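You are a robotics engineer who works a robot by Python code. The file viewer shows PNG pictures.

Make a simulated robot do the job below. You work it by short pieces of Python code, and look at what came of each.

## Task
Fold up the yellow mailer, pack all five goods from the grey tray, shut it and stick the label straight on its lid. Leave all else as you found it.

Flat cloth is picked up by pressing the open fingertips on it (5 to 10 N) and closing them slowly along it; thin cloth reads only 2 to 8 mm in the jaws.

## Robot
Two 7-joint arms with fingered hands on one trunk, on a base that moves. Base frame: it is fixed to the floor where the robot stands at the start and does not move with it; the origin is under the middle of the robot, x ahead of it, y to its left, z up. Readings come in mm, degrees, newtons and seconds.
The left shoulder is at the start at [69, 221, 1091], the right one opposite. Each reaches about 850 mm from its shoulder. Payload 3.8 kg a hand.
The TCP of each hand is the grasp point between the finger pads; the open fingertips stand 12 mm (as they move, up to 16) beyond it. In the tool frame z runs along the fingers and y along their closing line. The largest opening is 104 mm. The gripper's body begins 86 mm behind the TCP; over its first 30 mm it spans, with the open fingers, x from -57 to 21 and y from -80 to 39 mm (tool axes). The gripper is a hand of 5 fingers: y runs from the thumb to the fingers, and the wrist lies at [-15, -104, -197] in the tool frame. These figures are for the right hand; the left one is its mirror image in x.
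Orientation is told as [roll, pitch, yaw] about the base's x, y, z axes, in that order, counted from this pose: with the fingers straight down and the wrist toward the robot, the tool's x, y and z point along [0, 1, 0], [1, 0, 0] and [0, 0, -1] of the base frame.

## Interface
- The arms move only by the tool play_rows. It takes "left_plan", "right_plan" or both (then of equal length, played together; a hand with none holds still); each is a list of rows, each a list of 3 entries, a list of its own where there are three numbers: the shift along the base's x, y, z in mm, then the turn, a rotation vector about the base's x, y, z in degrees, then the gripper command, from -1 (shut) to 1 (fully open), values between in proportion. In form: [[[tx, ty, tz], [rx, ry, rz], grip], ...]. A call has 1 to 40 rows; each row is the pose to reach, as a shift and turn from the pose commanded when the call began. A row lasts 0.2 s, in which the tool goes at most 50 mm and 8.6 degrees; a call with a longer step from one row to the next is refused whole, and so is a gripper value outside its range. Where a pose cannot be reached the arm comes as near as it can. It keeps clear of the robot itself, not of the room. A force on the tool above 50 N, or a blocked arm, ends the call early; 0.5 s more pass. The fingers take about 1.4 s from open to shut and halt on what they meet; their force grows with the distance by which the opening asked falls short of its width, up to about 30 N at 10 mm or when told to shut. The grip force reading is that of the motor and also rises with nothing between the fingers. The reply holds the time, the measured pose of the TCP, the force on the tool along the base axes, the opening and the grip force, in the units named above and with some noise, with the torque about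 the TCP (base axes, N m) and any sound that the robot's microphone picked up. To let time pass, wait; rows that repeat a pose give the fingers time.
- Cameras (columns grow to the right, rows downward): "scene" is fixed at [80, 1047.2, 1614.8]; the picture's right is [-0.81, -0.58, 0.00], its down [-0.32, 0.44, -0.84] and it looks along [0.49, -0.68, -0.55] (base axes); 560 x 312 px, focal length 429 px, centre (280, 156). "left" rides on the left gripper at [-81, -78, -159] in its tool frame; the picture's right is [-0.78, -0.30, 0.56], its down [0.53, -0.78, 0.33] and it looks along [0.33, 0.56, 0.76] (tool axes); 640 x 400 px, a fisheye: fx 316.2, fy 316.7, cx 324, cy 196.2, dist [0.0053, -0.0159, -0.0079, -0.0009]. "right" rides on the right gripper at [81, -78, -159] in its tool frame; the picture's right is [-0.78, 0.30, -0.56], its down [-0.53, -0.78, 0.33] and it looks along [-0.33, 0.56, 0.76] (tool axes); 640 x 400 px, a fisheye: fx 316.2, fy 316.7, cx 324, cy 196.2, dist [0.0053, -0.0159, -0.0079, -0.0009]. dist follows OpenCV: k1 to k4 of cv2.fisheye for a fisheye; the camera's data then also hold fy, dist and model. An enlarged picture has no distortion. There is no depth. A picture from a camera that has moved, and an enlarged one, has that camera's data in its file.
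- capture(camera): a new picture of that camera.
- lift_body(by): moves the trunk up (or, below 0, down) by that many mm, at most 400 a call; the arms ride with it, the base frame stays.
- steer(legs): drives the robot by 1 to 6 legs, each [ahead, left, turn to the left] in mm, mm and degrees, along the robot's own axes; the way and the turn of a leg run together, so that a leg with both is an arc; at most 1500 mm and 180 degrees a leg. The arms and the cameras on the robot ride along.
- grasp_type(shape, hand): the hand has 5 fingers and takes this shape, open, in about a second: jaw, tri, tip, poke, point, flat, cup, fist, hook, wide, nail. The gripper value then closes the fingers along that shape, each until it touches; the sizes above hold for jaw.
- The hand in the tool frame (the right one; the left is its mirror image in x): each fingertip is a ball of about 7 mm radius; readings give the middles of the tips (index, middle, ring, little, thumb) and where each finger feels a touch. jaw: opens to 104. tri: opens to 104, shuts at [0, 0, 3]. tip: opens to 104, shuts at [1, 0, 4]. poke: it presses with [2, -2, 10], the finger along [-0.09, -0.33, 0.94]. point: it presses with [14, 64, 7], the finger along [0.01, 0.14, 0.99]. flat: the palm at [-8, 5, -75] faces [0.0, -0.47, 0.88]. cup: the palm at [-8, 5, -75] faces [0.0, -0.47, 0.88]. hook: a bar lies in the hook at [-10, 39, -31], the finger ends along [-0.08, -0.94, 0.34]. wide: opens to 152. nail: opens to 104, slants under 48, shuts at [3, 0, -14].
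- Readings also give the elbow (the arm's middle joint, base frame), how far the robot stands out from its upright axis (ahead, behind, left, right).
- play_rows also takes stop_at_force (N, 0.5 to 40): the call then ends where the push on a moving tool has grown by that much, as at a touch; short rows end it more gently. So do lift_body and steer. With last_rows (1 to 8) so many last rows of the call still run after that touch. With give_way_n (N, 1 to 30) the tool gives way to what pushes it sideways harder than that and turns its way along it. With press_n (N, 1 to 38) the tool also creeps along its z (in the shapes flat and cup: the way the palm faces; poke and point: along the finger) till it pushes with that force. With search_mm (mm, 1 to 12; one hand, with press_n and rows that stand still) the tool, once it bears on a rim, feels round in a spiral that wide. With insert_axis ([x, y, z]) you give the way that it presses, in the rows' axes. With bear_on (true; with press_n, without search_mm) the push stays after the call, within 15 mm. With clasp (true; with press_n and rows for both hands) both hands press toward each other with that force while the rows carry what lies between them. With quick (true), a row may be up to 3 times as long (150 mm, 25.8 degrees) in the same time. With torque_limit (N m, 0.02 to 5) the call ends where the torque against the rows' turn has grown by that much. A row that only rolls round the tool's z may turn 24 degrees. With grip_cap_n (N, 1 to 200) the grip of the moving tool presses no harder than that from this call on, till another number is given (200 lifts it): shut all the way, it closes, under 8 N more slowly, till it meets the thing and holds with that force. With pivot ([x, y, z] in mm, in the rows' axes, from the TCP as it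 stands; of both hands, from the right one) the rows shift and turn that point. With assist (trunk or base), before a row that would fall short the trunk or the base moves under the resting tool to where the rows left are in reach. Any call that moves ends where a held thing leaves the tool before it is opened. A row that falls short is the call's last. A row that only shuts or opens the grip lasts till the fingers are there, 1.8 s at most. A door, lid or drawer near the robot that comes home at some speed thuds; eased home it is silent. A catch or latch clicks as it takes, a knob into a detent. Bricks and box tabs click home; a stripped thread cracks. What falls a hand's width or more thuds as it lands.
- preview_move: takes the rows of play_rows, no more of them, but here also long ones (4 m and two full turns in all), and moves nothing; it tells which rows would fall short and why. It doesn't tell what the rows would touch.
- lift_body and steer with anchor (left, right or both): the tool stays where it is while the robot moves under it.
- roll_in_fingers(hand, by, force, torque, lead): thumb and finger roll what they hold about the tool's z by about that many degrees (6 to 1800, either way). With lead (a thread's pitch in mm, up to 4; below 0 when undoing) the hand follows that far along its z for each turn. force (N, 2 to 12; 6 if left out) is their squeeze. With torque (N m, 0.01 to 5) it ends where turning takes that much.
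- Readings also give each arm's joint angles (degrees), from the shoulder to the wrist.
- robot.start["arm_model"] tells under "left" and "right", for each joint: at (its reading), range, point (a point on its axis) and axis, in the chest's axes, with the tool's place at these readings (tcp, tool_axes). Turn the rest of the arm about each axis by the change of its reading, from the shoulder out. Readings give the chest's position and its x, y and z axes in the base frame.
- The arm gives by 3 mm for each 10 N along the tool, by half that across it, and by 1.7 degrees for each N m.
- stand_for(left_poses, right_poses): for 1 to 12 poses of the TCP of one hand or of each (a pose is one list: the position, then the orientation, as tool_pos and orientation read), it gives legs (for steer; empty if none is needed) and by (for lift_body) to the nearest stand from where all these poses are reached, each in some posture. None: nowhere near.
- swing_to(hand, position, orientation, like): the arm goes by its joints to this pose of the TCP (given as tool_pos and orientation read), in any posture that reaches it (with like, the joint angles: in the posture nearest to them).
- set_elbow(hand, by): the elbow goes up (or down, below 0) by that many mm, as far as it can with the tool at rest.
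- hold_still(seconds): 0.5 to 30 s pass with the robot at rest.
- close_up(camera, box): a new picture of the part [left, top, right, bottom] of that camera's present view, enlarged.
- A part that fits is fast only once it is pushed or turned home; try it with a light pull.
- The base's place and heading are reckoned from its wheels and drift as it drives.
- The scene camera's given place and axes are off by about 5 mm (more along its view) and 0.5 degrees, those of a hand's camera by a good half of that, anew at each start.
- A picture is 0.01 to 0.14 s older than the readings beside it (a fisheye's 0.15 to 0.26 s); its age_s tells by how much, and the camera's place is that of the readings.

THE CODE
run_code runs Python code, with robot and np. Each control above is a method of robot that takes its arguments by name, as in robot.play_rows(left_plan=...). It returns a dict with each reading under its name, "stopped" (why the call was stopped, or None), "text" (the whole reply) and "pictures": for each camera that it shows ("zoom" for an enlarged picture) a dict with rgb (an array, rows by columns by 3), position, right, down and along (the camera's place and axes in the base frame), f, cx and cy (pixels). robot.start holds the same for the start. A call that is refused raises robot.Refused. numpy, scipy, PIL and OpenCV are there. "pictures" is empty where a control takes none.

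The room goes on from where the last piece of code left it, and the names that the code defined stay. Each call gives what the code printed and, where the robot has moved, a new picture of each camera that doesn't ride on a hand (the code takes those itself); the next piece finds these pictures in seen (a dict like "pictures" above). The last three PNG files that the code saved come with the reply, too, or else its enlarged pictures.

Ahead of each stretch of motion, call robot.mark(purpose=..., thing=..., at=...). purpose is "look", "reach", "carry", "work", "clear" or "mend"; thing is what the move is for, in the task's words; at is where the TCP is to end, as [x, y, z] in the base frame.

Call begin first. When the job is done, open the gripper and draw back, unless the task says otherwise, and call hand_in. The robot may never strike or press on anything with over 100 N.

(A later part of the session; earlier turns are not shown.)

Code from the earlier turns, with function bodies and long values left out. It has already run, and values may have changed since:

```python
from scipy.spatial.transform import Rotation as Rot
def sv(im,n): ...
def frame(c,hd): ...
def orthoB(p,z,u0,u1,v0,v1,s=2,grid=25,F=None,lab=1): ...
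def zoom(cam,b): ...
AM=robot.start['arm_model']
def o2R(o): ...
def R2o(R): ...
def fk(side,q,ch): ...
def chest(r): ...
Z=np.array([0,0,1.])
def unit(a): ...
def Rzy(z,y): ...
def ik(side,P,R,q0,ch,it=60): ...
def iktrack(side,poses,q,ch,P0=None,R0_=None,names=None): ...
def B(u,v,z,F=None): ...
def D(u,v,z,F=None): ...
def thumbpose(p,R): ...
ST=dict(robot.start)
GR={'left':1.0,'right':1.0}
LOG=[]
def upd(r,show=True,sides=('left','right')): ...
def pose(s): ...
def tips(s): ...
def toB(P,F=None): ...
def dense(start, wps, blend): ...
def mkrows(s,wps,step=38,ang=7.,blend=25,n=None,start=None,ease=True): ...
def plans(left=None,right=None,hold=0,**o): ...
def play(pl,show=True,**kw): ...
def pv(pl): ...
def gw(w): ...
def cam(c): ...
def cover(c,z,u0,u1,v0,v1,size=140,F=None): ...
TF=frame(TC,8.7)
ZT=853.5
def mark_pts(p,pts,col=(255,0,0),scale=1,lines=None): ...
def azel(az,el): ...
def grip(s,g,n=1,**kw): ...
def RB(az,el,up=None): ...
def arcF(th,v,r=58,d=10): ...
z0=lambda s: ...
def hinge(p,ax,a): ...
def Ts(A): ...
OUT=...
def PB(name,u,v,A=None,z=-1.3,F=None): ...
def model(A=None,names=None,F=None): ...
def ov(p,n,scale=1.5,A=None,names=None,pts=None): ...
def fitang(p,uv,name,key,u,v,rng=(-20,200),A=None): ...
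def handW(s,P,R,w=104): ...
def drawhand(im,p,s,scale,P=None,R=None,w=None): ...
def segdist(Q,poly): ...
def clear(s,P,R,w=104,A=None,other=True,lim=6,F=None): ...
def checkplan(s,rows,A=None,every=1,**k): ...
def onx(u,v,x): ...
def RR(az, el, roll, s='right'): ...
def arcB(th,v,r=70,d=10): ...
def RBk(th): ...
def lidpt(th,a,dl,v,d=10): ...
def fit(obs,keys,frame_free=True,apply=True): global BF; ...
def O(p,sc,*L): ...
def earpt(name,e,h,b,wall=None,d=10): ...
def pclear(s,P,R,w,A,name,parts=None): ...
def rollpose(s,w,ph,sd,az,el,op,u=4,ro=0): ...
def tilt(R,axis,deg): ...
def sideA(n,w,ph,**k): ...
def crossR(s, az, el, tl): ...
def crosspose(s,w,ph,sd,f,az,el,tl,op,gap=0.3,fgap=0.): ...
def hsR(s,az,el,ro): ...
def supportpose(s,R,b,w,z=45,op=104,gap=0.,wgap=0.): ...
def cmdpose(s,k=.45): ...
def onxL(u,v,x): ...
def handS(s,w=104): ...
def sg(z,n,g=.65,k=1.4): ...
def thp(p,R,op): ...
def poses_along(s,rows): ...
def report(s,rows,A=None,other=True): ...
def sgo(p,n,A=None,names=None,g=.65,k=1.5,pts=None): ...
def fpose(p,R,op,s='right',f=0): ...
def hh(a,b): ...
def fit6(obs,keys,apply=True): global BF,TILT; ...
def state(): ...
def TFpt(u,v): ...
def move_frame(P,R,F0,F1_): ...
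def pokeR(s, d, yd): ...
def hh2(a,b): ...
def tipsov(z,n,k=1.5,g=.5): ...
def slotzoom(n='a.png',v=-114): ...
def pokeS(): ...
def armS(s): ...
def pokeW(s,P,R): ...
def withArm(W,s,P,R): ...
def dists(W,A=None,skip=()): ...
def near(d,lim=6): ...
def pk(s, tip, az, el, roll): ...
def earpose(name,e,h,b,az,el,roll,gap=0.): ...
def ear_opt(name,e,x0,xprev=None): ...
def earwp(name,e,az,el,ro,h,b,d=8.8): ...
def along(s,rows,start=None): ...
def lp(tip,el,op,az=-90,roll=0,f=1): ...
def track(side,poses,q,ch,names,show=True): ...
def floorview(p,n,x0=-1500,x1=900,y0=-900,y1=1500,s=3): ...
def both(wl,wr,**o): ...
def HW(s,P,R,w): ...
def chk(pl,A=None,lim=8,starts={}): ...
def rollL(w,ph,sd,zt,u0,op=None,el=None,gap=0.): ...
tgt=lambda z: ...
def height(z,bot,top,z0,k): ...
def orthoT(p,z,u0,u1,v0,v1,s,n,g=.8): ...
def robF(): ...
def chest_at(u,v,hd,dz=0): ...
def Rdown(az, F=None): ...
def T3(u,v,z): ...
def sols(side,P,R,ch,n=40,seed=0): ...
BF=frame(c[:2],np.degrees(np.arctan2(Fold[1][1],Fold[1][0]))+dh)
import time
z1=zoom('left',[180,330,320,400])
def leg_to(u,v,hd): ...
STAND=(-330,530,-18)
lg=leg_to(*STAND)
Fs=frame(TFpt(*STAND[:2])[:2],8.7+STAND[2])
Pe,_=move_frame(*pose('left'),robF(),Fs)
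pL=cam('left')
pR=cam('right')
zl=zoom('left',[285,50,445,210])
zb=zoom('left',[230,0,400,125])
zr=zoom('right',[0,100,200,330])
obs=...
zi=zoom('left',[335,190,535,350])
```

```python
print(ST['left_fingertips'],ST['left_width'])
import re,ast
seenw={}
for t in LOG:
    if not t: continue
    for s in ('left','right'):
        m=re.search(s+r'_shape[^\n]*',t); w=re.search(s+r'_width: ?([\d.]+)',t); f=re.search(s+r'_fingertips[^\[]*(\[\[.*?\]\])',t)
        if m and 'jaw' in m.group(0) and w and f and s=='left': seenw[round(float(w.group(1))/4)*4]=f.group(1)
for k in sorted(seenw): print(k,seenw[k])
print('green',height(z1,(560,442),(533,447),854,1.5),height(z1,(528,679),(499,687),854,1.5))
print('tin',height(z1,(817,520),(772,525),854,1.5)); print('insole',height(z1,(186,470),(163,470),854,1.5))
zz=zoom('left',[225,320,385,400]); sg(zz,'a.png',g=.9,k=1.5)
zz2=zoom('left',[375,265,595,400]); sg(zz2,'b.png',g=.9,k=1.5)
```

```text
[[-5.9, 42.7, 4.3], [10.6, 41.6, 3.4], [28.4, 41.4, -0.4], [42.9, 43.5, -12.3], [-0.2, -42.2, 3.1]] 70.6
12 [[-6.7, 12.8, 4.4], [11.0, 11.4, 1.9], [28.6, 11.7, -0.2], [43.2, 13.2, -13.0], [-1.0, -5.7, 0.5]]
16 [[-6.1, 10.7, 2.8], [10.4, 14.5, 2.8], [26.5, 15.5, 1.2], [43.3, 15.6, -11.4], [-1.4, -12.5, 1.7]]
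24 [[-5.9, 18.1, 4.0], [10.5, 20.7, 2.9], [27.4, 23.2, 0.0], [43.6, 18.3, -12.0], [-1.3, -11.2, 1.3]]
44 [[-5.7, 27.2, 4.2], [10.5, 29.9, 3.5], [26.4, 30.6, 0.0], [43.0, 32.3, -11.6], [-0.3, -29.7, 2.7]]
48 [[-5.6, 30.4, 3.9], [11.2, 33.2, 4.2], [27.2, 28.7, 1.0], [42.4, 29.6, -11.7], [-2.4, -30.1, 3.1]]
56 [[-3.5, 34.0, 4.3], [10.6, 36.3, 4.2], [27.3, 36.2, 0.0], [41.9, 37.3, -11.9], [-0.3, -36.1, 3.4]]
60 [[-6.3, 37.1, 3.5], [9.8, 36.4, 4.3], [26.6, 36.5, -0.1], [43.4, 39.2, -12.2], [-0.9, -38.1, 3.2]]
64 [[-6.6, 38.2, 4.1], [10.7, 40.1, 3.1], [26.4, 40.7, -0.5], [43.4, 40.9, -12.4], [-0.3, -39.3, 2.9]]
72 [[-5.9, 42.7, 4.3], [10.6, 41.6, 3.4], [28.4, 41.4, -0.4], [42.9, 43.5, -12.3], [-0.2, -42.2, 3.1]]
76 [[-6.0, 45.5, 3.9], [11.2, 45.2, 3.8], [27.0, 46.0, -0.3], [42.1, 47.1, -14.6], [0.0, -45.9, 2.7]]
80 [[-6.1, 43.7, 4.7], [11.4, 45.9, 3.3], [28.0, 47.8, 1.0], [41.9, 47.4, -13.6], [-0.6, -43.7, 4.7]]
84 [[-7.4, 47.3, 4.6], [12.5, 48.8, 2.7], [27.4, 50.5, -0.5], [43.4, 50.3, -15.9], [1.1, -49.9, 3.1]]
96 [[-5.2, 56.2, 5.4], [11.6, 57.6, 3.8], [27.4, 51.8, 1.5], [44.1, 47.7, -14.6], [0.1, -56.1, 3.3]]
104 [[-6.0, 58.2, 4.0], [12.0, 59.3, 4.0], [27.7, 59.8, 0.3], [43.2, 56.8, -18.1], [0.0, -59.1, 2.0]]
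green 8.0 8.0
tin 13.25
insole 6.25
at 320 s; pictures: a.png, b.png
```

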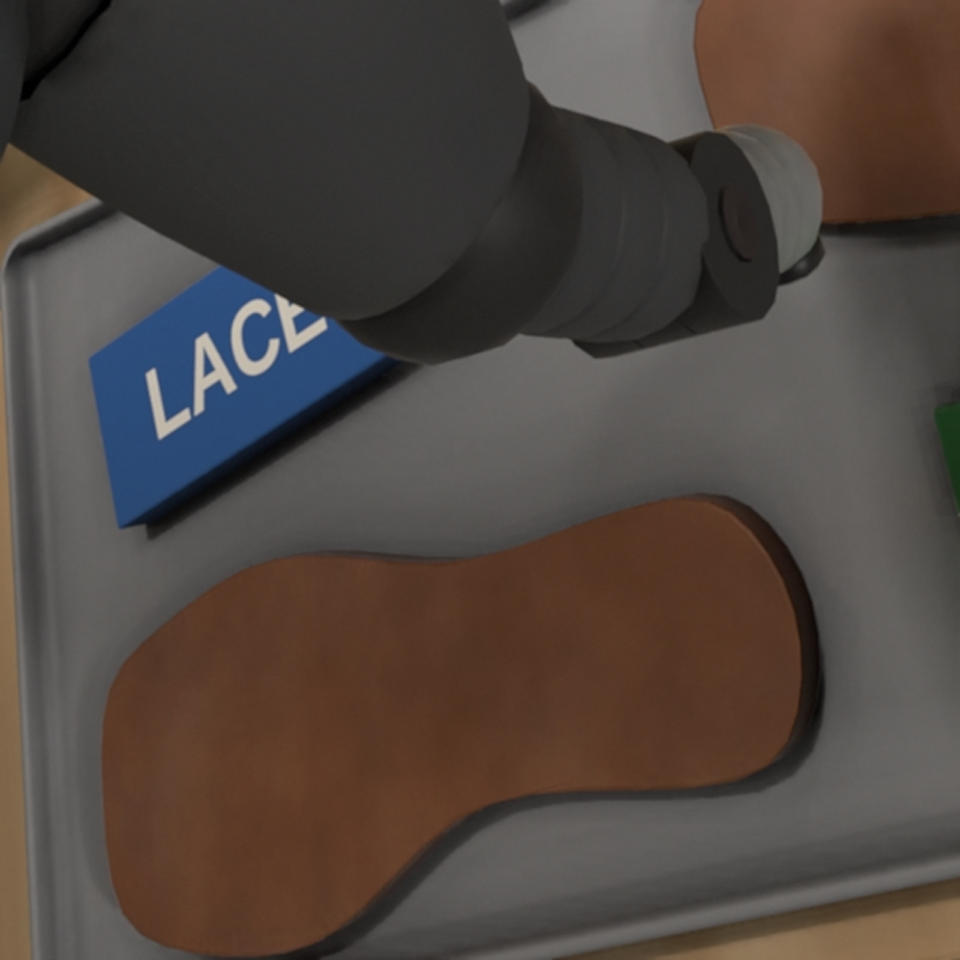

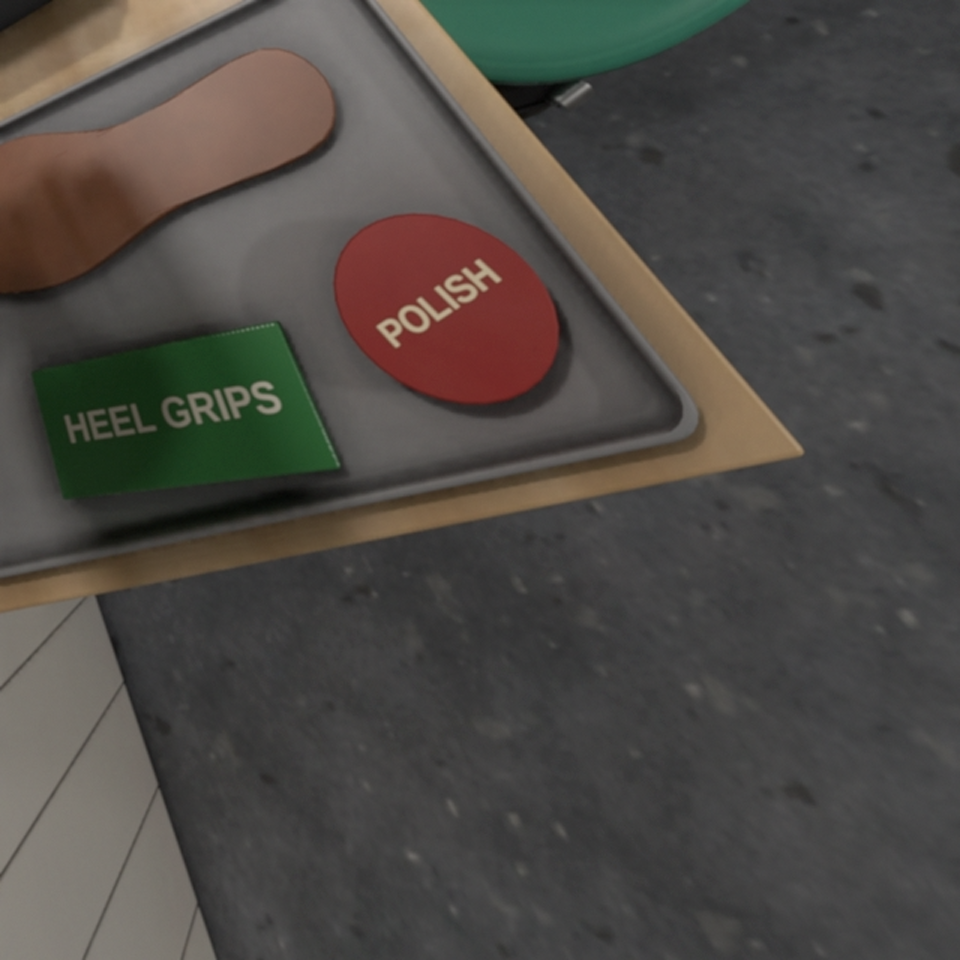

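```python
def Rpick(az,F=None):
    R=Rdown(az,F); return tilt(R,R[:,0],-1.2)
R=Rpick(-90); print('tip z',(R@np.array([-6,34,4]))[2],(R@np.array([0,-34,2.7]))[2])
Pg=T3(114,827.5,865)
pl=plans(left=[(Pg+Z*70,R,gw(54)),(Pg+Z*16,R,gw(54))],step=36)
if chk(pl):
    robot.mark(purpose='reach',thing='insole in the grey tray',at=np.round(Pg).tolist())
    play(pl); time.sleep(.3)
    z=zoom('left',[220,120,440,380]); sg(z,'a.png',g=.8,k=1.4)
    orthoT(z,860,50,190,770,880,6,'b.png'); print(np.round(toB(tips('left'),TF)+[0,0,ZT],1))
```

```text
tip z -3.2870804578652457 -3.4114501214162196
5 rows: every row is in reach
t 321.6 stopped: None | left joints allow a turn about the tool's z of: [120.0, -60.0]
  L [521.7, 661.4, 881.1] [0.2, -0.9, -80.9] F [0.4, 0.4, -0.5] w 53.3 g 0.1 elb [ 195.  793. 1010.] q [142, 117, -120, 114, -68, 90, 112]
  R [577.7, -70.1, 1011.5] [11.1, -25.9, -10.0] F [0.4, 0.3, -0.3] w 0.0 g 0.1 elb [  86. -210. 1117.] q [81, 102, -62, 136, 59, -38, 56]
[[105.6 793.3 878. ]
 [122.7 792.9 878.3]
 [139.8 791.9 881.7]
 [153.9 790.5 894.3]
 [111.8 862.2 877.9]]
at 322 s; pictures: scene, a.png, b.png
```

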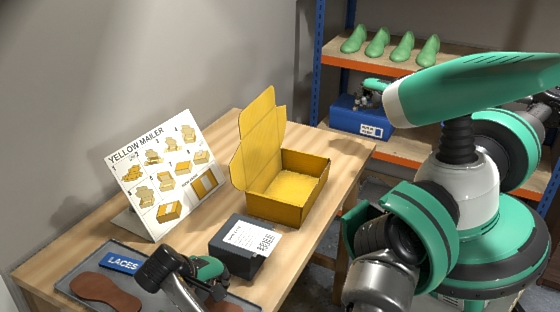

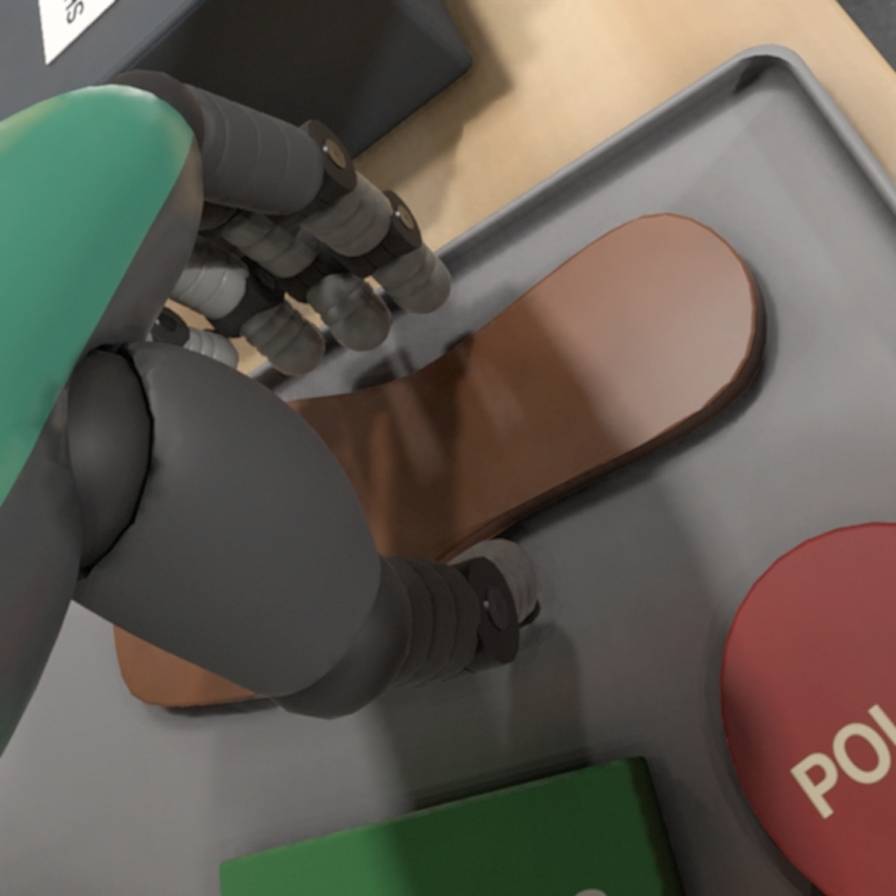

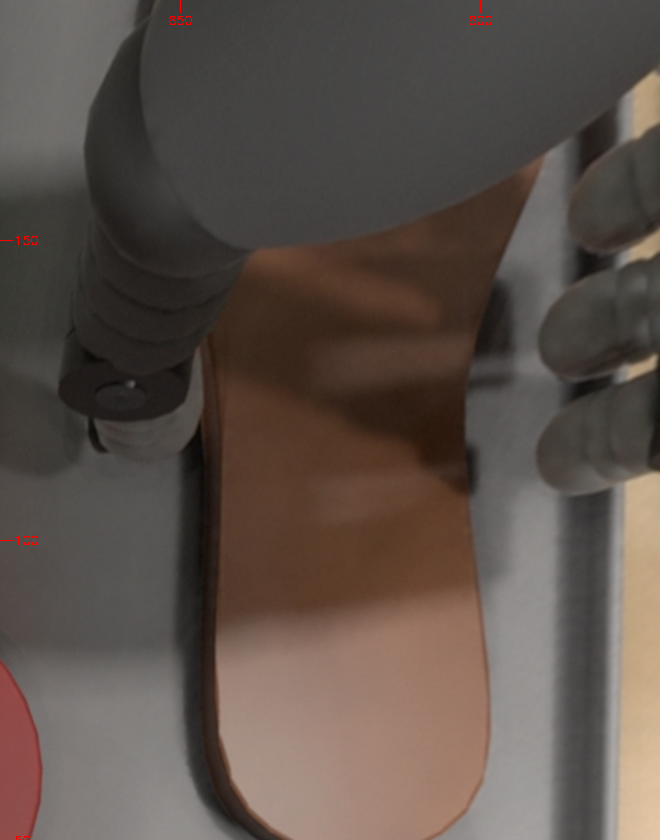

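```python
def down(s,d,f=3,n=4,g=None,show=True):
    d=np.asarray(d,float); g=GR[s] if g is None else g
    return play({s+'_plan':[[(d*(i+1)/n).round(2).tolist(),[0,0,0],g] for i in range(n)]},show=show,stop_at_force=f)
down('left',-1.5*TF[2]-21*Z,f=2.5)
print(np.round(toB(tips('left'),TF)+[0,0,ZT],1))
```

```text
t 323.1 stopped: stopped in row 4 (left hand): the force on the tool changed by as much as was asked; the commanded pose now lies on the row's line, as far along as the tool got | left joints allow a turn about the tool's z of: [140.0, -60.0] / stopped in row 4 (left hand): the force on the tool changed by as much as was asked; the commanded pose now lies on the row's line, as far along as the tool got
  L [523.0, 660.3, 866.3] [0.2, -0.8, -80.9] F [1.0, 0.1, 1.0] w 53.5 g 0.1 elb [ 196.  793. 1013.] q [141, 117, -122, 113, -68, 87, 110]
     left_touch [None, None, None, None, [-3.8, -39.5, 11.7]]
  R [577.4, -70.1, 1011.3] [11.1, -25.9, -10.0] F [0.0, -0.1, -0.2] w 0.0 g 0.1 elb [  86. -210. 1117.] q [81, 102, -62, 135, 59, -38, 56]
[[106.7 792.  863.1]
 [123.8 791.6 863.4]
 [140.9 790.6 866.8]
 [155.  789.2 879.5]
 [113.  861.  863.2]]
at 323 s; pictures: scene
```

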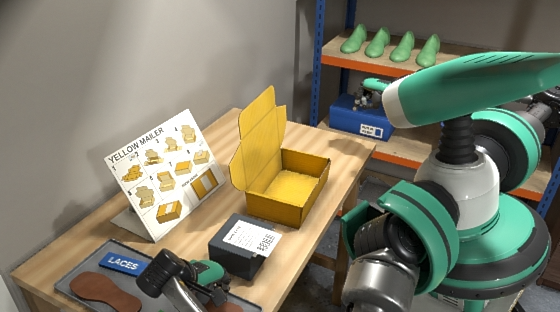

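```python
play({'left_plan':[[[0,0,0],[0,0,0],GR['left']],[[0,0,0],[0,0,0],GR['left']],[[0,0,0],[0,0,0],-1]]},press_n=5,grip_cap_n=10)
print(np.round(toB(tips('left'),TF)+[0,0,ZT],1))
time.sleep(.3); z=zoom('left',[250,150,400,320]); sg(z,'a.png',g=.7,k=1.4)
```

```text
t 324.6 stopped: None | left joints allow a turn about the tool's z of: [150.0, -60.0]
  L [523.2, 660.0, 866.2] [0.1, -1.0, -80.9] F [-0.2, -1.2, 4.8] w 33.8 g 2.2 elb [ 196.  790. 1013.] q [140, 117, -122, 113, -68, 87, 110]
     left_mean force [-0.27, 0.79, 4.3]
     left_touch [[-7.1, 14.4, 5.4], [12.0, 15.3, 5.4], [28.2, 18.5, 5.0], None, [-2.7, -32.9, 9.2]]
  R [577.3, -70.5, 1011.6] [11.1, -25.9, -10.0] F [0.2, 0.0, -0.4] w 0.0 g 0.1 elb [  86. -210. 1117.] q [81, 102, -62, 135, 59, -38, 56]
     right_mean force [0.16, -0.01, -0.01]
[[106.3 806.  862. ]
 [124.  805.  862.4]
 [141.2 803.3 865.5]
 [154.4 807.1 879.9]
 [112.2 858.3 862.8]]
at 325 s; pictures: scene, a.png
```

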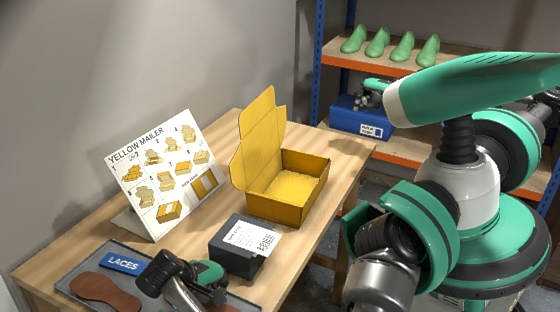

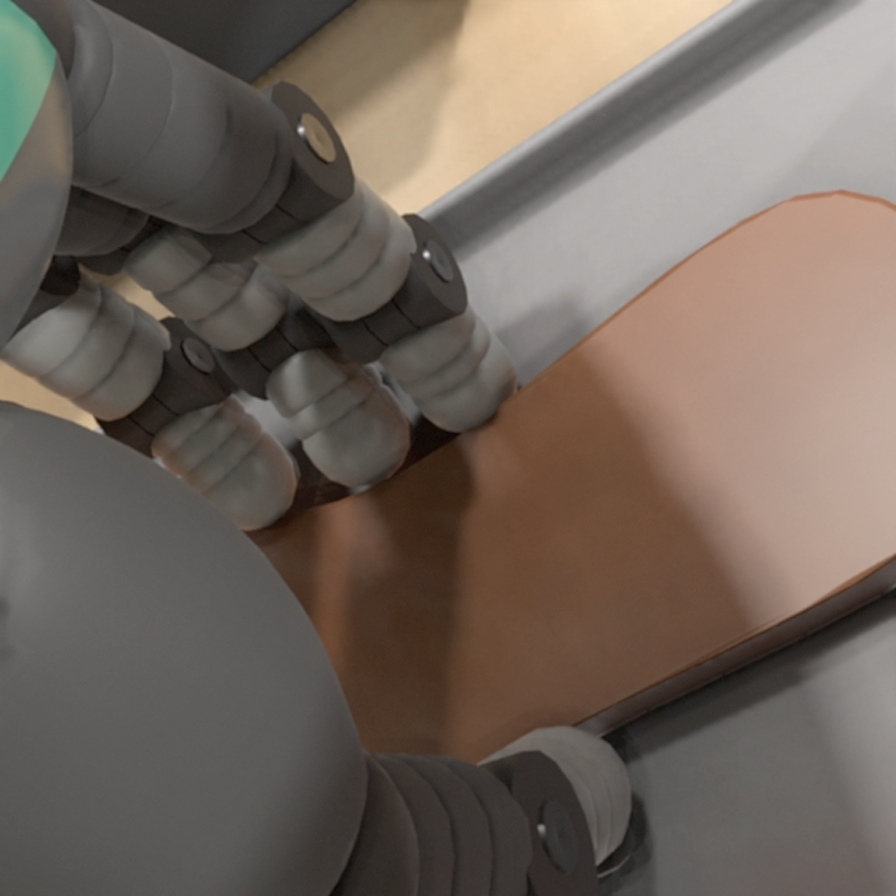

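```python
robot.mark(purpose='carry',thing='insole',at=np.round(B(8,-26,14)).tolist())
play({'left_plan':[[[0,0,0],[0,0,0],-1],[[0,0,.7],[0,0,0],-1],[[0,0,1.2],[0,0,0],-1],[[0,0,6],[0,0,0],-1],[[0,0,16],[0,0,0],-1],[[0,0,30],[0,0,0],-1]]})
print(np.round(toB(tips('left'),TF)+[0,0,ZT],1))
time.sleep(.3); z=zoom('left',[220,120,460,380]); sg(z,'a.png',g=.7,k=1.4)
```

```text
t 326.4 stopped: None | left joints allow a turn about the tool's z of: [100.0, -60.0]
  L [523.2, 661.9, 895.2] [0.0, -1.2, -81.0] F [-0.2, 0.9, -1.0] w 30.8 g 10.2 elb [ 198.  794. 1019.] q [140, 116, -117, 113, -65, 90, 113]
     left_touch [[-5.2, 14.1, 4.3], [11.6, 13.8, 6.2], [29.8, 18.9, 6.7], None, [-0.2, -26.3, 4.8]]
  R [577.7, -70.1, 1011.7] [11.1, -25.9, -10.0] F [-0.3, -0.5, -0.5] w 0.0 g 0.0 elb [  86. -210. 1117.] q [81, 102, -62, 135, 59, -38, 56]
[[107.4 808.  891.7]
 [123.7 808.1 891.4]
 [141.  805.9 894.9]
 [155.1 813.  908.7]
 [112.5 858.1 891.5]]
at 326 s; pictures: scene, a.png
```

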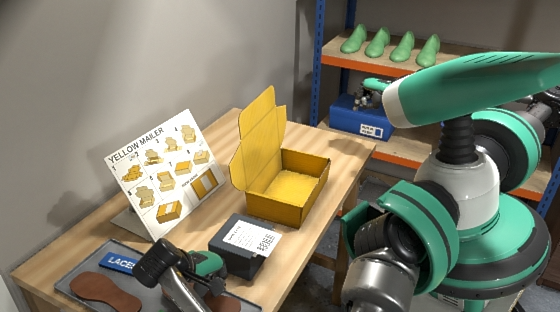

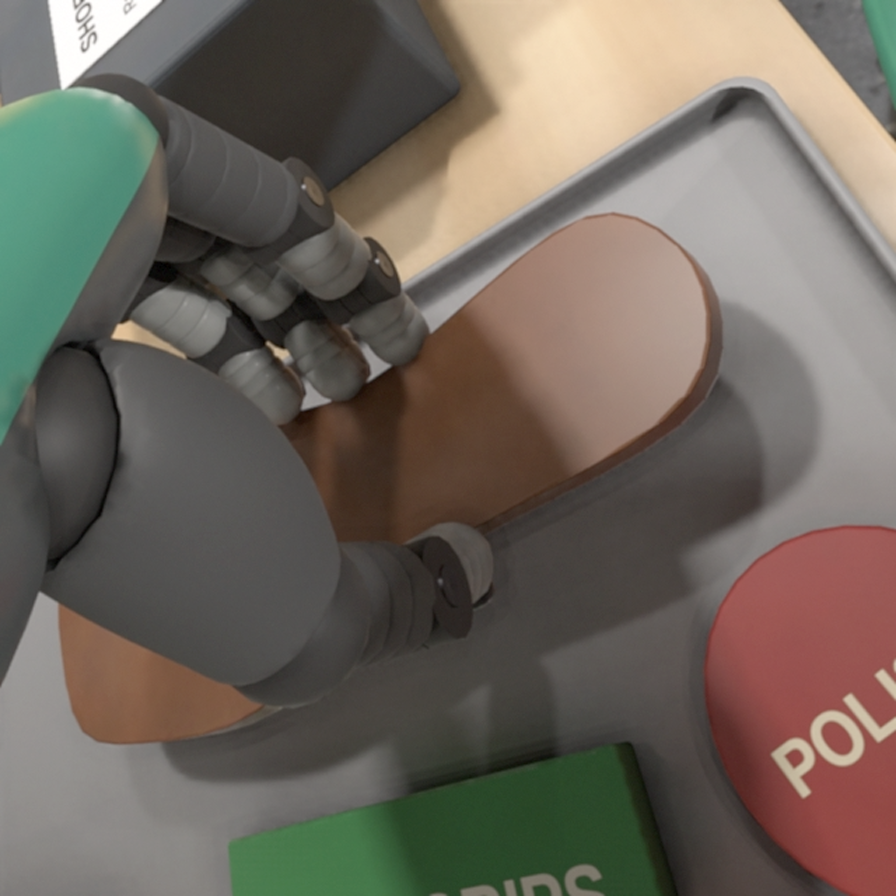

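```python
P,R=pose('left'); orthoT(z,P[2]-6,30,250,770,890,4,'a.png')
Rb=Rpick(0,BF); Pb=B(14,-28,12.5)
wps=[(P+Z*62,R),(T3(112,690,985),Rpick(-55)),(B(0,70,125),Rpick(-8,BF)),(Pb+Z*95,Rb),(Pb+Z*10,Rb)]
pl=plans(left=wps,step=42,ang=8,blend=35)
chk(pl,lim=14)
for P_,R_,w in along('left',pl['left_plan']):
    c=np.array([[-65,-28,12],[-65,16,12],[121,-40,12],[121,28,12],[70,28,12],[70,-40,12]])
    d=dists((P_+c@R_.T,np.zeros(6),['h','h','t','t','f','f'])); print(near(d,20),end=' ')
```

```text
16 {'left': {'base': (11.1, 'i0'), 'TABLE': (13.6, 'i0')}} 
17 rows: left hand would fall short: row 8, 9, 10, 11, 12, 13, 14, 15, 16, 17 (row 8: joint 2, 7 at its end (1 is at the shoulder); short by 12.0 mm and 3.0 degrees; another posture of the arm reaches the last pose; with assist the robot looks for a place from which the rows are in reach)
{} {} {} {} {} {} {} {} {} {} {} {} {} {} {'il': (18.6, 't')} {'il': (19.9, 't'), 'ir': (19.7, 'h')} {'base': (9.7, 't'), 'il': (19.9, 't'), 'ir': (19.7, 'h'), 'TABLE': (12.2, 't')}
at 326 s; pictures: scene, a.png
```

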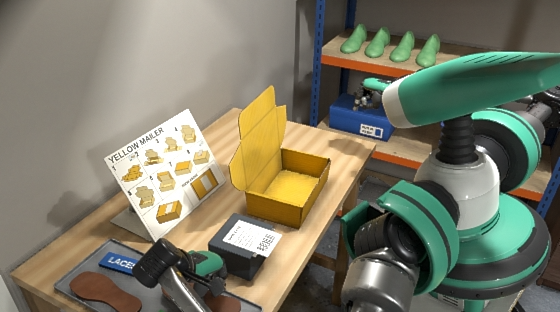

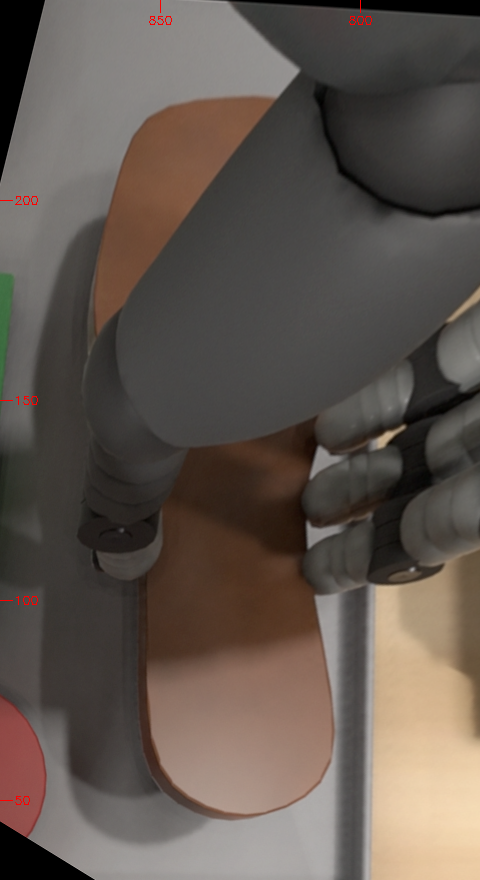

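```python
ch=chest(ST); qn=np.array(ST['left_joint angles'])
Pup=P+Z*75
qa,ep,er,_=ik('left',Pup,R,qn,ch); print('up',np.round(qa),ep)
INS=np.array([[-65,-28,12],[-65,16,12],[121,-40,12],[121,28,12],[70,28,12],[70,-40,12]])
def simswing(qa,qb,show=False,side='left',held=INS):
    Pa=fk(side,qa,ch)[0]; Pb_=fk(side,qb,ch)[0]; worst={}; dev=0; zmin=1e9
    for t in np.linspace(0,1,21):
        p,r_,pts,_=fk(side,qa+(qb-qa)*t,ch); W=HW(side,p,r_,35)
        W=(np.vstack([W[0],p+held@r_.T]),np.r_[W[1],np.zeros(len(held))],list(W[2])+['held']*len(held))
        d=dists(W); X=np.array([toB(x,TF) for x in W[0]])
        d['CARD']=(round(float(np.min(np.linalg.norm(np.maximum(0,np.maximum([350,490,0]-X,X-[520,745,240])),axis=1)-W[1])),1),'')
        for k,v in d.items():
            if k not in worst or v[0]<worst[k][0]: worst[k]=(v[0],v[1],round(t,2))
        e=unit(Pb_-Pa); s=np.clip((p-Pa)@e,0,np.linalg.norm(Pb_-Pa)); dev=max(dev,np.linalg.norm(p-Pa-s*e)); zmin=min(zmin,p[2])
        if show and round(t*20)%2==0: print('   ',round(t,2),np.round(toB(p,TF)),np.round(R2o(r_)))
    return dev,zmin,near(worst,60)
for nm,(Pe,Re) in {'box':(B(0,20,130),Rpick(0,BF)),'mid':(T3(110,640,990),Rpick(-30)),'mid2':(T3(130,720,990),Rpick(-55))}.items():
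    S=[s for s in sols('left',Pe,Re,ch,n=60) if s[1][5]<0 and s[1][0]>60 and s[1][2]<0]
    for s in S[:3]:
        print(nm,round(s[0]),np.round(s[1]).astype(int).tolist(),int(s[2][2]),simswing(qa,s[1]))
```

```text
up [ 144.  111. -109.  112.  -60.   98.  120.] 0.011339142546132934
box 25 [133, 28, -105, 116, 78, -90, 106] 1225 (np.float64(277.2096368675837), np.float64(970.201444247741), {'b': (50.7, 'held', np.float64(0.95)), 'lid': (-9.5, 'l1', np.float64(0.9)), 'tuck': (-12.0, 'l2', np.float64(0.85)), 'dl': (17.4, 'held', np.float64(0.95)), 'efl': (48.8, 'held', np.float64(1.0)), 'ebl': (50.7, 'held', np.float64(0.95)), 'wl': (41.0, 'held', np.float64(0.95)), 'il': (39.4, 'held', np.float64(0.95)), 'dr': (31.3, 'held', np.float64(0.9)), 'CARD': (38.6, '', np.float64(0.75))})
box 16 [121, 30, -93, 116, 71, -99, 104] 1177 (np.float64(285.6524239088577), np.float64(970.201444247741), {'b': (49.3, 'held', np.float64(0.95)), 'lid': (-6.8, 'l2', np.float64(0.9)), 'tuck': (-11.9, 'p30', np.float64(0.85)), 'dl': (15.3, 'held', np.float64(0.95)), 'efl': (48.8, 'held', np.float64(1.0)), 'ebl': (49.7, 'held', np.float64(0.95)), 'wl': (39.1, 'held', np.float64(0.95)), 'il': (37.8, 'held', np.float64(0.95)), 'dr': (30.9, 'held', np.float64(0.9)), 'CARD': (15.0, '', np.float64(0.75))})
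box 6 [107, 29, -80, 116, 61, -109, 99] 1120 (np.float64(293.223391426183), np.float64(970.201444247741), {'b': (48.7, 'held', np.float64(0.95)), 'lid': (-4.4, 'l2', np.float64(0.9)), 'tuck': (-14.9, 'p30', np.float64(0.85)), 'dl': (13.8, 'held', np.float64(0.95)), 'efl': (48.8, 'held', np.float64(1.0)), 'ebl': (49.5, 'held', np.float64(0.95)), 'wl': (37.7, 'held', np.float64(0.95)), 'il': (36.8, 'held', np.float64(0.95)), 'dr': (34.0, 'held', np.float64(0.9)), 'CARD': (0.0, '', np.float64(0.75))})
at 326 s; pictures: none, as the robot has not moved
```

```python
print(np.round(AM['left']['axis'],2).tolist(),np.round(AM['left']['point']).tolist(),AM['left']['at'],AM['left']['tcp'],np.round(AM['left']['tool_axes'],2).tolist())
def allsols(side,P,R,ch,n=80,flip=None):
    lo,hi=np.array(AM[side]['range']).T; rg=np.random.default_rng(1); out=[]
    for i in range(n):
        q,ep,er,pts=ik(side,P,R,lo+(hi-lo)*rg.uniform(.05,.95,7),ch,it=40)
        if ep<1 and er<.5 and (flip is None or q[5]*flip>0) and all(np.abs(q-o[1]).max()>12 for o in out): out.append((np.min(np.minimum(q-lo,hi-q)),q,pts[3]))
    return sorted(out,key=lambda o:(o[1][0]>60,o[1][2]>0,o[2][2]))
for nm,(Pe,Re) in {'up':(Pup,R),'mid2':(T3(150,720,975),Rpick(-60)),'mid':(T3(120,580,975),Rpick(-30))}.items():
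    print(nm)
    for s in allsols('left',Pe,Re,ch,flip=-1): print('  ',round(s[0]),np.round(s[1]).astype(int).tolist(),np.round(toB(s[2],TF)+[0,0,ZT]))
```

```text
[[0.0, -1.0, 0.0], [0.34, 0.0, 0.94], [-0.66, -0.72, 0.24], [0.53, -0.66, -0.53], [-0.16, 0.53, -0.83], [-0.39, -0.81, -0.45], [-0.75, -0.0, 0.66]] [[40.0, 152.0, 0.0], [40.0, 221.0, 0.0], [97.0, 284.0, -20.0], [248.0, 423.0, -45.0], [289.0, 383.0, 48.0], [325.0, 263.0, 233.0], [366.0, 263.0, 197.0]] [70.26, 45.65, -18.64, 118.2, 55.64, -115.12, 36.21] [467.7, 248.4, 61.3] [[-0.0, 1.0, 0.0], [0.98, 0.0, 0.21], [0.21, 0.0, -0.98]]
up
   16 [57, 120, -49, 112, 148, -74, -82] [-194.  997. 1196.]
   4 [41, 129, -43, 112, 160, -70, -92] [-189.  972. 1248.]
   0 [4, 58, 47, 112, 107, -115, -52] [-122.  969.  953.]
   8 [-10, 63, 54, 112, 113, -107, -55] [-142.  989.  984.]
   0 [-66, 70, 93, 112, 127, -90, -65] [-180. 1016. 1079.]
   23 [122, 110, -93, 112, 125, -92, -64] [-176. 1014. 1066.]
   30 [87, 112, -67, 112, 134, -83, -71] [-189. 1015. 1124.]
   0 [130, -10, 99, 112, -107, -115, -168] [  40.  624. 1226.]
   11 [149, -4, 112, 112, -119, -98, -161] [  -2.  664. 1299.]
   2 [168, 6, 125, 112, -136, -82, -149] [ -60.  737. 1349.]
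mid2
   18 [54, 114, -37, 126, 127, -51, -29] [-168.  999. 1186.]
   14 [35, 130, -28, 126, 150, -40, -47] [-175.  958. 1266.]
   10 [21, 50, 28, 126, 84, -105, -15] [-79. 928. 921.]
   18 [6, 64, 35, 126, 93, -90, -14] [-108.  975.  975.]
   18 [-14, 72, 49, 126, 100, -80, -16] [-127.  998. 1022.]
   3 [-63, 77, 91, 126, 109, -68, -19] [-146. 1011. 1083.]
   18 [149, 105, -117, 126, 104, -75, -17] [-135. 1006. 1047.]
   18 [113, 103, -85, 126, 109, -68, -19] [-147. 1012. 1088.]
   18 [72, 108, -50, 126, 118, -58, -24] [-160. 1009. 1142.]
   0 [158, -23, 125, 126, -99, -82, -129] [ -69.  584. 1314.]
mid
   2 [55, 63, -23, 142, 65, -95, 47] [ -11.  929. 1005.]
   0 [-66, 102, 95, 142, 75, -75, 54] [ -36.  964. 1113.]
   2 [-54, 102, 83, 142, 76, -73, 55] [ -39.  965. 1125.]
   2 [-35, 103, 64, 142, 77, -70, 56] [ -45.  966. 1144.]
   2 [2, 116, 25, 142, 84, -54, 59] [ -75.  954. 1223.]
   0 [16, 147, 8, 142, 100, -25, 57] [-142.  868. 1340.]
   2 [70, 72, -40, 142, 70, -86, 51] [ -20.  951. 1056.]
   2 [86, 76, -56, 142, 72, -81, 53] [ -27.  959. 1083.]
   2 [112, 78, -83, 142, 75, -76, 54] [ -35.  964. 1112.]
   2 [131, 78, -102, 142, 76, -72, 55] [ -40.  966. 1130.]
at 326 s; pictures: none, as the robot has not moved
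```

```python
def extra(pl,held,lim=25,side='left'):
    for i,(P_,R_,w) in enumerate(along(side,pl[side+'_plan'])):
        W=HW(side,P_,R_,w); W=(np.vstack([W[0],P_+held@R_.T]),np.r_[W[1],np.zeros(len(held))],list(W[2])+['held']*len(held))
        d=dists(W); X=np.array([toB(x,TF) for x in W[0]])
        # card: leaning plate
        n=unit(np.array([-.85,0,.52])); dd=np.linalg.norm(np.stack([np.maximum(0,(X-[350,0,0])@n),np.maximum(0,np.maximum(490-X[:,1],X[:,1]-745)),np.maximum(0,X[:,2]-240)],1),axis=1)-W[1]
        d['CARD']=(round(float(dd.min()),1),W[2][dd.argmin()]); d.pop('TABLE'); d.pop('base')
        o=near(d,lim)
        if o: print(i,o)
Rb=Rpick(0,BF); Pb=B(14,-26,12.5)
wps=[(T3(108,825,945),Rpick(-115)),(T3(85,810,975),Rpick(-180)),(T3(122,740,975),Rpick(90)),(T3(122,590,972),Rpick(42)),(B(8,20,108),Rpick(6,BF)),(Pb+Z*80,Rb),(Pb+Z*10,Rb)]
pl=plans(left=wps,step=46,ang=8.4,blend=35)
print(len(pl['left_plan'])); 
if len(pl['left_plan'])<=40: pv(pl)
extra(pl,INS)
```

```text
35
rows 35 left hand would fall short: row 23, 24, 25, 26, 27, 28, 29, 30, 31, 32, 33, 34, 35 (row 23: joint 2, 4, 7 at its end (1 is at the shoulder); short by 6.0 mm and 116.0 degrees; another posture of the arm reaches the last pose; with assist the robot looks for a place from which the rows are in reach)
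left fingertips at the last pose, as now bent (base frame): [[653.0, 223.0, 871.0], [649.0, 240.0, 871.0], [648.0, 256.0, 875.0], [639.0, 269.0, 888.0], [603.0, 219.0, 871.0]]
3 {'PRINTER': (6.1, 'held')}
4 {'PRINTER': (7.1, 'held')}
5 {'PRINTER': (12.4, 'held')}
6 {'PRINTER': (16.7, 'held')}
7 {'PRINTER': (19.1, 'held')}
8 {'PRINTER': (22.5, 'held')}
30 {'efl': (24.7, 'held'), 'wl': (22.1, 'held'), 'il': (22.0, 'held')}
31 {'wl': (23.8, 'held')}
32 {'lid': (24.4, 'm2'), 'efl': (15.9, 'held'), 'ebl': (14.5, 'held'), 'wl': (16.9, 'held'), 'il': (10.9, 'held')}
33 {'b': (20.1, 'm2'), 'lid': (20.7, 'm2'), 'efl': (20.7, 'held'), 'ebl': (20.7, 'held'), 'wl': (23.8, 'held'), 'il': (17.9, 'held'), 'efr': (24.7, 'held'), 'ebr': (24.7, 'held'), 'ir': (21.7, 'held')}
34 {'b': (17.8, 'm2'), 'lid': (23.5, 'm3'), 'efl': (20.7, 'held'), 'ebl': (20.7, 'held'), 'wl': (23.7, 'held'), 'il': (17.9, 'held'), 'efr': (24.7, 'held'), 'ebr': (24.7, 'held'), 'ir': (21.7, 'held')}
at 326 s; pictures: scene
```

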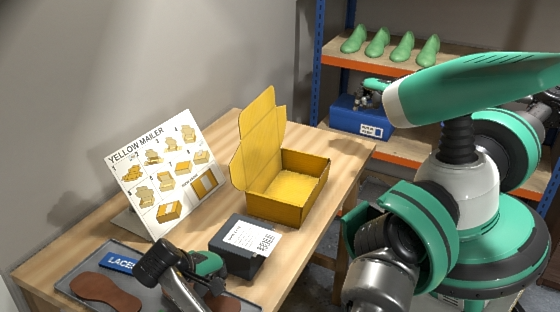

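```python
def unwrap(pl):
    for k,rows in pl.items():
        prev=np.zeros(3); out=[]
        for t,rv,g in rows:
            rv=np.array(rv,float); n=np.linalg.norm(rv)
            if n>1e-6:
                alt=rv*(n-360)/n
                if np.linalg.norm(alt-prev)<np.linalg.norm(rv-prev): rv=alt
            out.append([t,np.round(rv,2).tolist(),g]); prev=rv
        pl[k]=out
    return pl
wps=[(T3(110,828,968),Rpick(-104)),(T3(85,810,980),Rpick(-180)),(T3(122,740,978),Rpick(90)),(T3(122,590,975),Rpick(42)),(B(10,-5,112),Rpick(4,BF)),(Pb+Z*85,Rb),(Pb+Z*10,Rb)]
pl=unwrap(plans(left=wps,step=46,ang=8.3,blend=25))
print(len(pl['left_plan'])); pv(pl); extra(pl,INS,20)
```

```text
35
rows 35 left hand would fall short: row 31, 32, 33, 34, 35 (row 31: joint 1, 2 at its end (1 is at the shoulder); short by 13.0 mm and 2.0 degrees; another posture of the arm reaches the last pose; with assist the robot looks for a place from which the rows are in reach)
left fingertips at the last pose, as now bent (base frame): [[653.0, 223.0, 871.0], [649.0, 240.0, 871.0], [648.0, 256.0, 875.0], [639.0, 269.0, 888.0], [603.0, 219.0, 871.0]]
32 {'il': (16.4, 'held')}
33 {'il': (17.9, 'held')}
34 {'b': (17.8, 'm2'), 'il': (17.9, 'held')}
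at 326 s; pictures: scene
```

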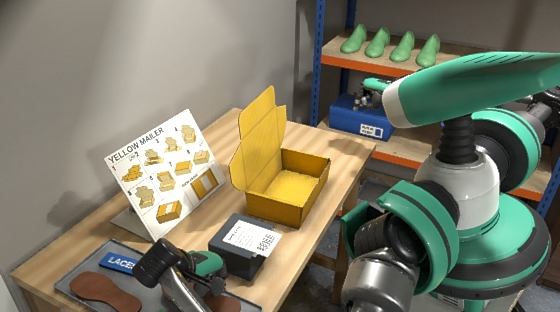

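```python
def pvs(pl): return robot.preview_move(**pl)['text'].split('\n')[0][:150]
res={}
for zc in (958,995,1020):
  for (u1,v1,u2,v2,u3,v3) in [(85,810,122,740,122,590),(130,840,150,800,130,620),(170,850,200,830,130,640),(60,760,125,690,125,570),(120,880,135,860,135,650)]:
    wps=[(T3(110,828,min(zc,968)),Rpick(-104)),(T3(u1,v1,zc),Rpick(-180)),(T3(u2,v2,zc),Rpick(90)),(T3(u3,v3,zc),Rpick(42)),(B(10,-5,112),Rpick(4,BF)),(Pb+Z*85,Rb),(Pb+Z*10,Rb)]
    p_=unwrap(plans(left=wps,step=46,ang=8.3,blend=25))
    if len(p_['left_plan'])>40: continue
    t=pvs(p_); res[(zc,u1,v1)]=p_; print(zc,(u1,v1,u2,v2,u3,v3),len(p_['left_plan']),t)
```

```text
958 (85, 810, 122, 740, 122, 590) 35 left hand would fall short: row 31, 32, 33, 34, 35 (row 31: joint 1, 2 at its end (1 is at the shoulder); short by 12.0 mm and 2.0 degrees; another po
958 (130, 840, 150, 800, 130, 620) 36 left hand would fall short: row 32, 33, 34, 35, 36 (row 32: joint 2 at its end (1 is at the shoulder); short by 8.0 mm and 1.0 degrees; another postur
958 (170, 850, 200, 830, 130, 640) 36 left hand would fall short: row 32, 33, 34, 35, 36 (row 32: joint 1, 2 at its end (1 is at the shoulder); short by 5.0 mm and 1.0 degrees; another pos
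958 (60, 760, 125, 690, 125, 570) 35 every row is in reach
958 (120, 880, 135, 860, 135, 650) 36 left hand would fall short: row 33, 34, 35, 36 (row 33: joint 1, 2 at its end (1 is at the shoulder); short by 47.0 mm and 6.0 degrees; another postur
995 (85, 810, 122, 740, 122, 590) 35 left hand would fall short: row 31, 32, 33, 34, 35 (row 31: joint 2 at its end (1 is at the shoulder); short by 14.0 mm and 3.0 degrees; another postu
995 (130, 840, 150, 800, 130, 620) 36 left hand would fall short: row 32, 33, 34, 35, 36 (row 32: joint 2 at its end (1 is at the shoulder); short by 10.0 mm and 2.0 degrees; another postu
995 (170, 850, 200, 830, 130, 640) 36 left hand would fall short: row 32, 33, 34, 35, 36 (row 32: joint 2 at its end (1 is at the shoulder); short by 6.0 mm and 1.0 degrees; another postur
995 (60, 760, 125, 690, 125, 570) 35 left hand would fall short: row 31, 32, 33, 34, 35 (row 31: joint 1, 2, 6 at its end (1 is at the shoulder); short by 23.0 mm and 4.0 degrees; another
995 (120, 880, 135, 860, 135, 650) 37 left hand would fall short: row 33, 34, 35, 36, 37 (row 33: joint 2 at its end (1 is at the shoulder); short by 7.0 mm and 1.0 degrees; another postur
1020 (85, 810, 122, 740, 122, 590) 35 left hand would fall short: row 31, 32, 33, 34, 35 (row 31: joint 2 at its end (1 is at the shoulder); short by 17.0 mm and 3.0 degrees; another postu
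1020 (130, 840, 150, 800, 130, 620) 36 left hand would fall short: row 32, 33, 34, 35, 36 (row 32: joint 1, 2 at its end (1 is at the shoulder); short by 11.0 mm and 1.0 degrees; another po
1020 (170, 850, 200, 830, 130, 640) 36 left hand would fall short: row 32, 33, 34, 35, 36 (row 32: joint 2 at its end (1 is at the shoulder); short by 8.0 mm and 1.0 degrees; another postur
1020 (60, 760, 125, 690, 125, 570) 35 left hand would fall short: row 31, 32, 33, 34, 35 (row 31: joint 1, 2, 6 at its end (1 is at the shoulder); short by 27.0 mm and 5.0 degrees; another
1020 (120, 880, 135, 860, 135, 650) 37 left hand would fall short: row 33, 34, 35, 36, 37 (row 33: joint 2 at its end (1 is at the shoulder); short by 9.0 mm and 1.0 degrees; another postur
at 326 s; pictures: scene
```

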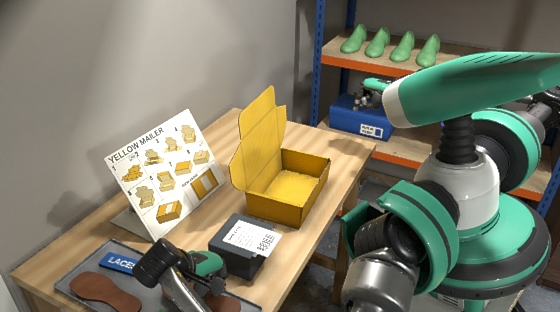

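```python
Pup=P+Z*90
qa,ep,er,_=ik('left',Pup,R,qn,ch); print('up',np.round(qa),ep)
for nm,(Pe,Re) in {'box':(B(0,0,130),Rpick(0,BF)),'n1':(B(-15,70,135),Rpick(12,BF)),'n2':(T3(110,560,995),Rpick(35))}.items():
    S=[s for s in allsols('left',Pe,Re,ch,n=100,flip=1) if s[1][0]>60 and s[1][2]<0 and s[1][1]<90]
    for s in S:
        o=simswing(qa,s[1]); print(nm,round(s[0]),np.round(s[1]).astype(int).tolist(),int(s[2][2]),round(o[0]),round(o[1]),{k:(v[0],v[1],float(v[2])) for k,v in o[2].items() if v[0]<45})
```

```text
up [ 144.  110. -107.  111.  -59.   99.  122.] 0.00040886401318366563
box 2 [101, 24, -74, 112, -124, 113, -84] 1094 134 983 {'lid': (-11.7, 'i3', 0.85), 'tuck': (0.3, 'i3', 0.85), 'dl': (-10.5, 'm3', 0.8), 'efl': (32.1, 'held', 0.8), 'ebl': (37.4, 'held', 0.9), 'wl': (29.2, 'held', 0.8), 'il': (31.1, 'held', 0.8), 'PRINTER': (18.8, 'held', 0.7), 'CARD': (32.2, '', 0.55)}
box 14 [118, 26, -91, 112, -111, 101, -77] 1167 131 984 {'lid': (-11.3, 'i3', 0.85), 'tuck': (-2.9, 'i3', 0.85), 'dl': (-11.5, 'm3', 0.75), 'efl': (36.3, 'held', 0.85), 'ebl': (41.2, 'held', 0.85), 'wl': (33.8, 'held', 0.85), 'il': (34.0, 'held', 0.85), 'PRINTER': (36.7, 'held', 0.75), 'CARD': (37.1, '', 0.55)}
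box 24 [131, 25, -103, 112, -103, 91, -74] 1220 131 984 {'lid': (-8.6, 'i2', 0.85), 'tuck': (0.1, 'i3', 0.85), 'dl': (-11.3, 'i3', 0.8), 'efl': (38.9, 'held', 0.9), 'ebl': (44.9, 'held', 0.85), 'wl': (36.5, 'held', 0.9), 'il': (35.9, 'held', 0.9), 'CARD': (40.2, '', 0.55)}
box 20 [150, 17, -121, 112, -89, 73, -72] 1296 131 983 {'lid': (-9.9, 'i2', 0.75), 'tuck': (-4.1, 'th1', 0.65), 'dl': (-9.9, 'i2', 0.75), 'efl': (41.2, 'held', 0.95), 'wl': (33.8, 'held', 0.85), 'il': (34.9, 'held', 0.8)}
n1 0 [111, 34, -82, 123, -111, 115, -67] 1138 104 985 {'lid': (-1.1, 'held', 0.8), 'tuck': (37.9, 'i3', 0.9), 'dl': (5.9, 'th1', 0.65), 'PRINTER': (18.3, 'held', 0.75)}
n1 15 [132, 34, -101, 123, -100, 100, -63] 1216 105 985 {'lid': (-0.9, 'held', 0.85), 'tuck': (31.9, 'held', 0.75), 'dl': (4.5, 'th0', 0.65), 'PRINTER': (26.1, 'held', 0.8)}
n1 16 [154, 26, -121, 123, -87, 82, -62] 1298 110 985 {'lid': (-0.6, 'held', 0.75), 'tuck': (9.2, 'held', 0.75), 'dl': (10.6, 'i0', 0.65), 'PRINTER': (37.4, 'held', 0.9)}
n2 0 [128, 45, -96, 130, -96, 115, -49] 1190 74 985 {'lid': (37.0, 'held', 0.85), 'dl': (7.8, 'held', 0.85), 'PRINTER': (26.5, 'held', 0.75)}
n2 10 [143, 43, -110, 130, -90, 105, -49] 1237 77 985 {'lid': (35.2, 'held', 0.85), 'dl': (-0.1, 'held', 0.75), 'PRINTER': (30.7, 'held', 0.75)}
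n2 14 [156, 37, -123, 130, -83, 94, -50] 1284 81 985 {'lid': (27.7, 'held', 0.8), 'dl': (4.8, 'held', 0.75), 'PRINTER': (34.4, 'held', 0.8)}
at 326 s; pictures: none, as the robot has not moved
```

```python
cands={}
for nm,(Pe,Re) in {'a':(T3(135,760,980),Rpick(150)),'b':(T3(135,740,980),Rpick(120)),'c':(T3(130,730,980),Rpick(100))}.items():
    S=[s for s in allsols('left',Pe,Re,ch,n=100,flip=1) if s[1][0]>60 and s[1][2]<0 and s[1][1]<90]
    cands[nm]=(Pe,Re,S)
    for s in S:
        o=simswing(qa,s[1]); print(nm,round(s[0]),np.round(s[1]).astype(int).tolist(),int(s[2][2]),round(o[0]),round(o[1]),{k:(v[0],v[1],float(v[2])) for k,v in o[2].items() if v[0]<45})
```

```text
b 0 [161, 51, -147, 112, -63, 113, -3] 1247 17 974 {'PRINTER': (19.5, 'held', 0.75)}
c 0 [159, 55, -140, 121, -73, 115, -15] 1232 25 977 {'PRINTER': (15.7, 'held', 0.75)}
at 326 s; pictures: none, as the robot has not moved
```

```python
def jpath(side,qs,n=8):
    out=[]
    for a,b in zip(qs,qs[1:]):
        for t in np.arange(1,n+1)/n: out.append(fk(side,np.array(a)+(np.array(b)-np.array(a))*t,ch)[:2])
    return out
p0,r0,_,_=fk('left',qn,ch); print('model err',p0-P,np.degrees(Rot.from_matrix(r0@R.T).magnitude()))
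def coarse(rows,nfine,k=3): return rows[:nfine]+rows[nfine:][::-1][::k][::-1]
res={}
for qe in ([149,105,-117,126,104,-75,-17],[135,85,-108,128,92,-72,12],[135,75,-108,125,88,-72,20],[125,80,-100,130,88,-78,20]):
    pe,re_,pts,_=fk('left',np.array(qe,float),ch); print(qe,np.round(toB(pe,TF)),np.round(R2o(re_)),np.round(pts[3]))
    print('  ',simswing(qa,np.array(qe,float)))
    W=[(Pup,R)]+jpath('left',[qa,qe],n=14)+[(T3(125,560,978),Rpick(-40)),(B(10,-5,112),Rpick(-4,BF)),(Pb+Z*85,Rb),(Pb+Z*10,Rb)]
    rows=mkrows('left',W,step=46,ang=8.3,blend=5); rows=unwrap({'left_plan':rows})['left_plan']
    print('  ',len(rows),pvs({'left_plan':coarse(rows,30)}))
```

```text
model err [-0.46668088 -0.17389393 -0.77416691] 0.17823562007271987
[149, 105, -117, 126, 104, -75, -17] [150. 721. 122.] [ -0.  -2. -51.] [ 249.  801. 1046.]
   (np.float64(299.9761182219487), np.float64(975.7952841120035), {'PRINTER': (33.4, 'held', np.float64(1.0)), 'CARD': (23.0, '', np.float64(0.8))})
   39 every row is in reach
[135, 85, -108, 128, 92, -72, 12] [164. 655. 114.] [  4.   7. -40.] [ 322.  789. 1114.]
   (np.float64(287.4520262700284), np.float64(967.6780323510511), {'lid': (59.9, 'held', np.float64(0.9)), 'dl': (-0.1, 'held', np.float64(0.9)), 'PRINTER': (20.6, 'held', np.float64(1.0)), 'CARD': (0.0, '', np.float64(0.85))})
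   35 every row is in reach
[135, 75, -108, 125, 88, -72, 20] [182. 622. 124.] [  8.   8. -37.] [ 361.  769. 1141.]
   (np.float64(275.4177246147529), np.float64(977.633248248365), {'lid': (24.0, 'held', np.float64(0.9)), 'tuck': (44.1, 'held', np.float64(0.85)), 'dl': (-4.6, 'm3', np.float64(1.0)), 'ebl': (56.9, 'held', np.float64(1.0)), 'wl': (49.1, 'held', np.float64(1.0)), 'il': (53.6, 'held', np.float64(1.0)), 'PRINTER': (32.0, 'held', np.float64(1.0)), 'CARD': (0.0, '', np.float64(0.85))})
   34 left hand would fall short: row 31, 32 (row 31: joint 1, 2 at its end (1 is at the shoulder); short by 13.0 mm and 3.0 degrees; another posture of the
[125, 80, -100, 130, 88, -78, 20] [145. 646.  95.] [  6.  14. -37.] [ 346.  779. 1119.]
   (np.float64(301.81913718246705), np.float64(948.7898954530143), {'lid': (39.2, 'held', np.float64(0.85)), 'tuck': (54.8, 'held', np.float64(0.8)), 'dl': (5.1, 'i2', np.float64(0.95)), 'ebl': (56.1, 'held', np.float64(0.95)), 'wl': (51.4, 'held', np.float64(0.95)), 'il': (56.5, 'held', np.float64(0.95)), 'PRINTER': (0.8, 'i0', np.float64(1.0)), 'CARD': (0.0, '', np.float64(0.8))})
   35 every row is in reach
at 326 s; pictures: scene
```

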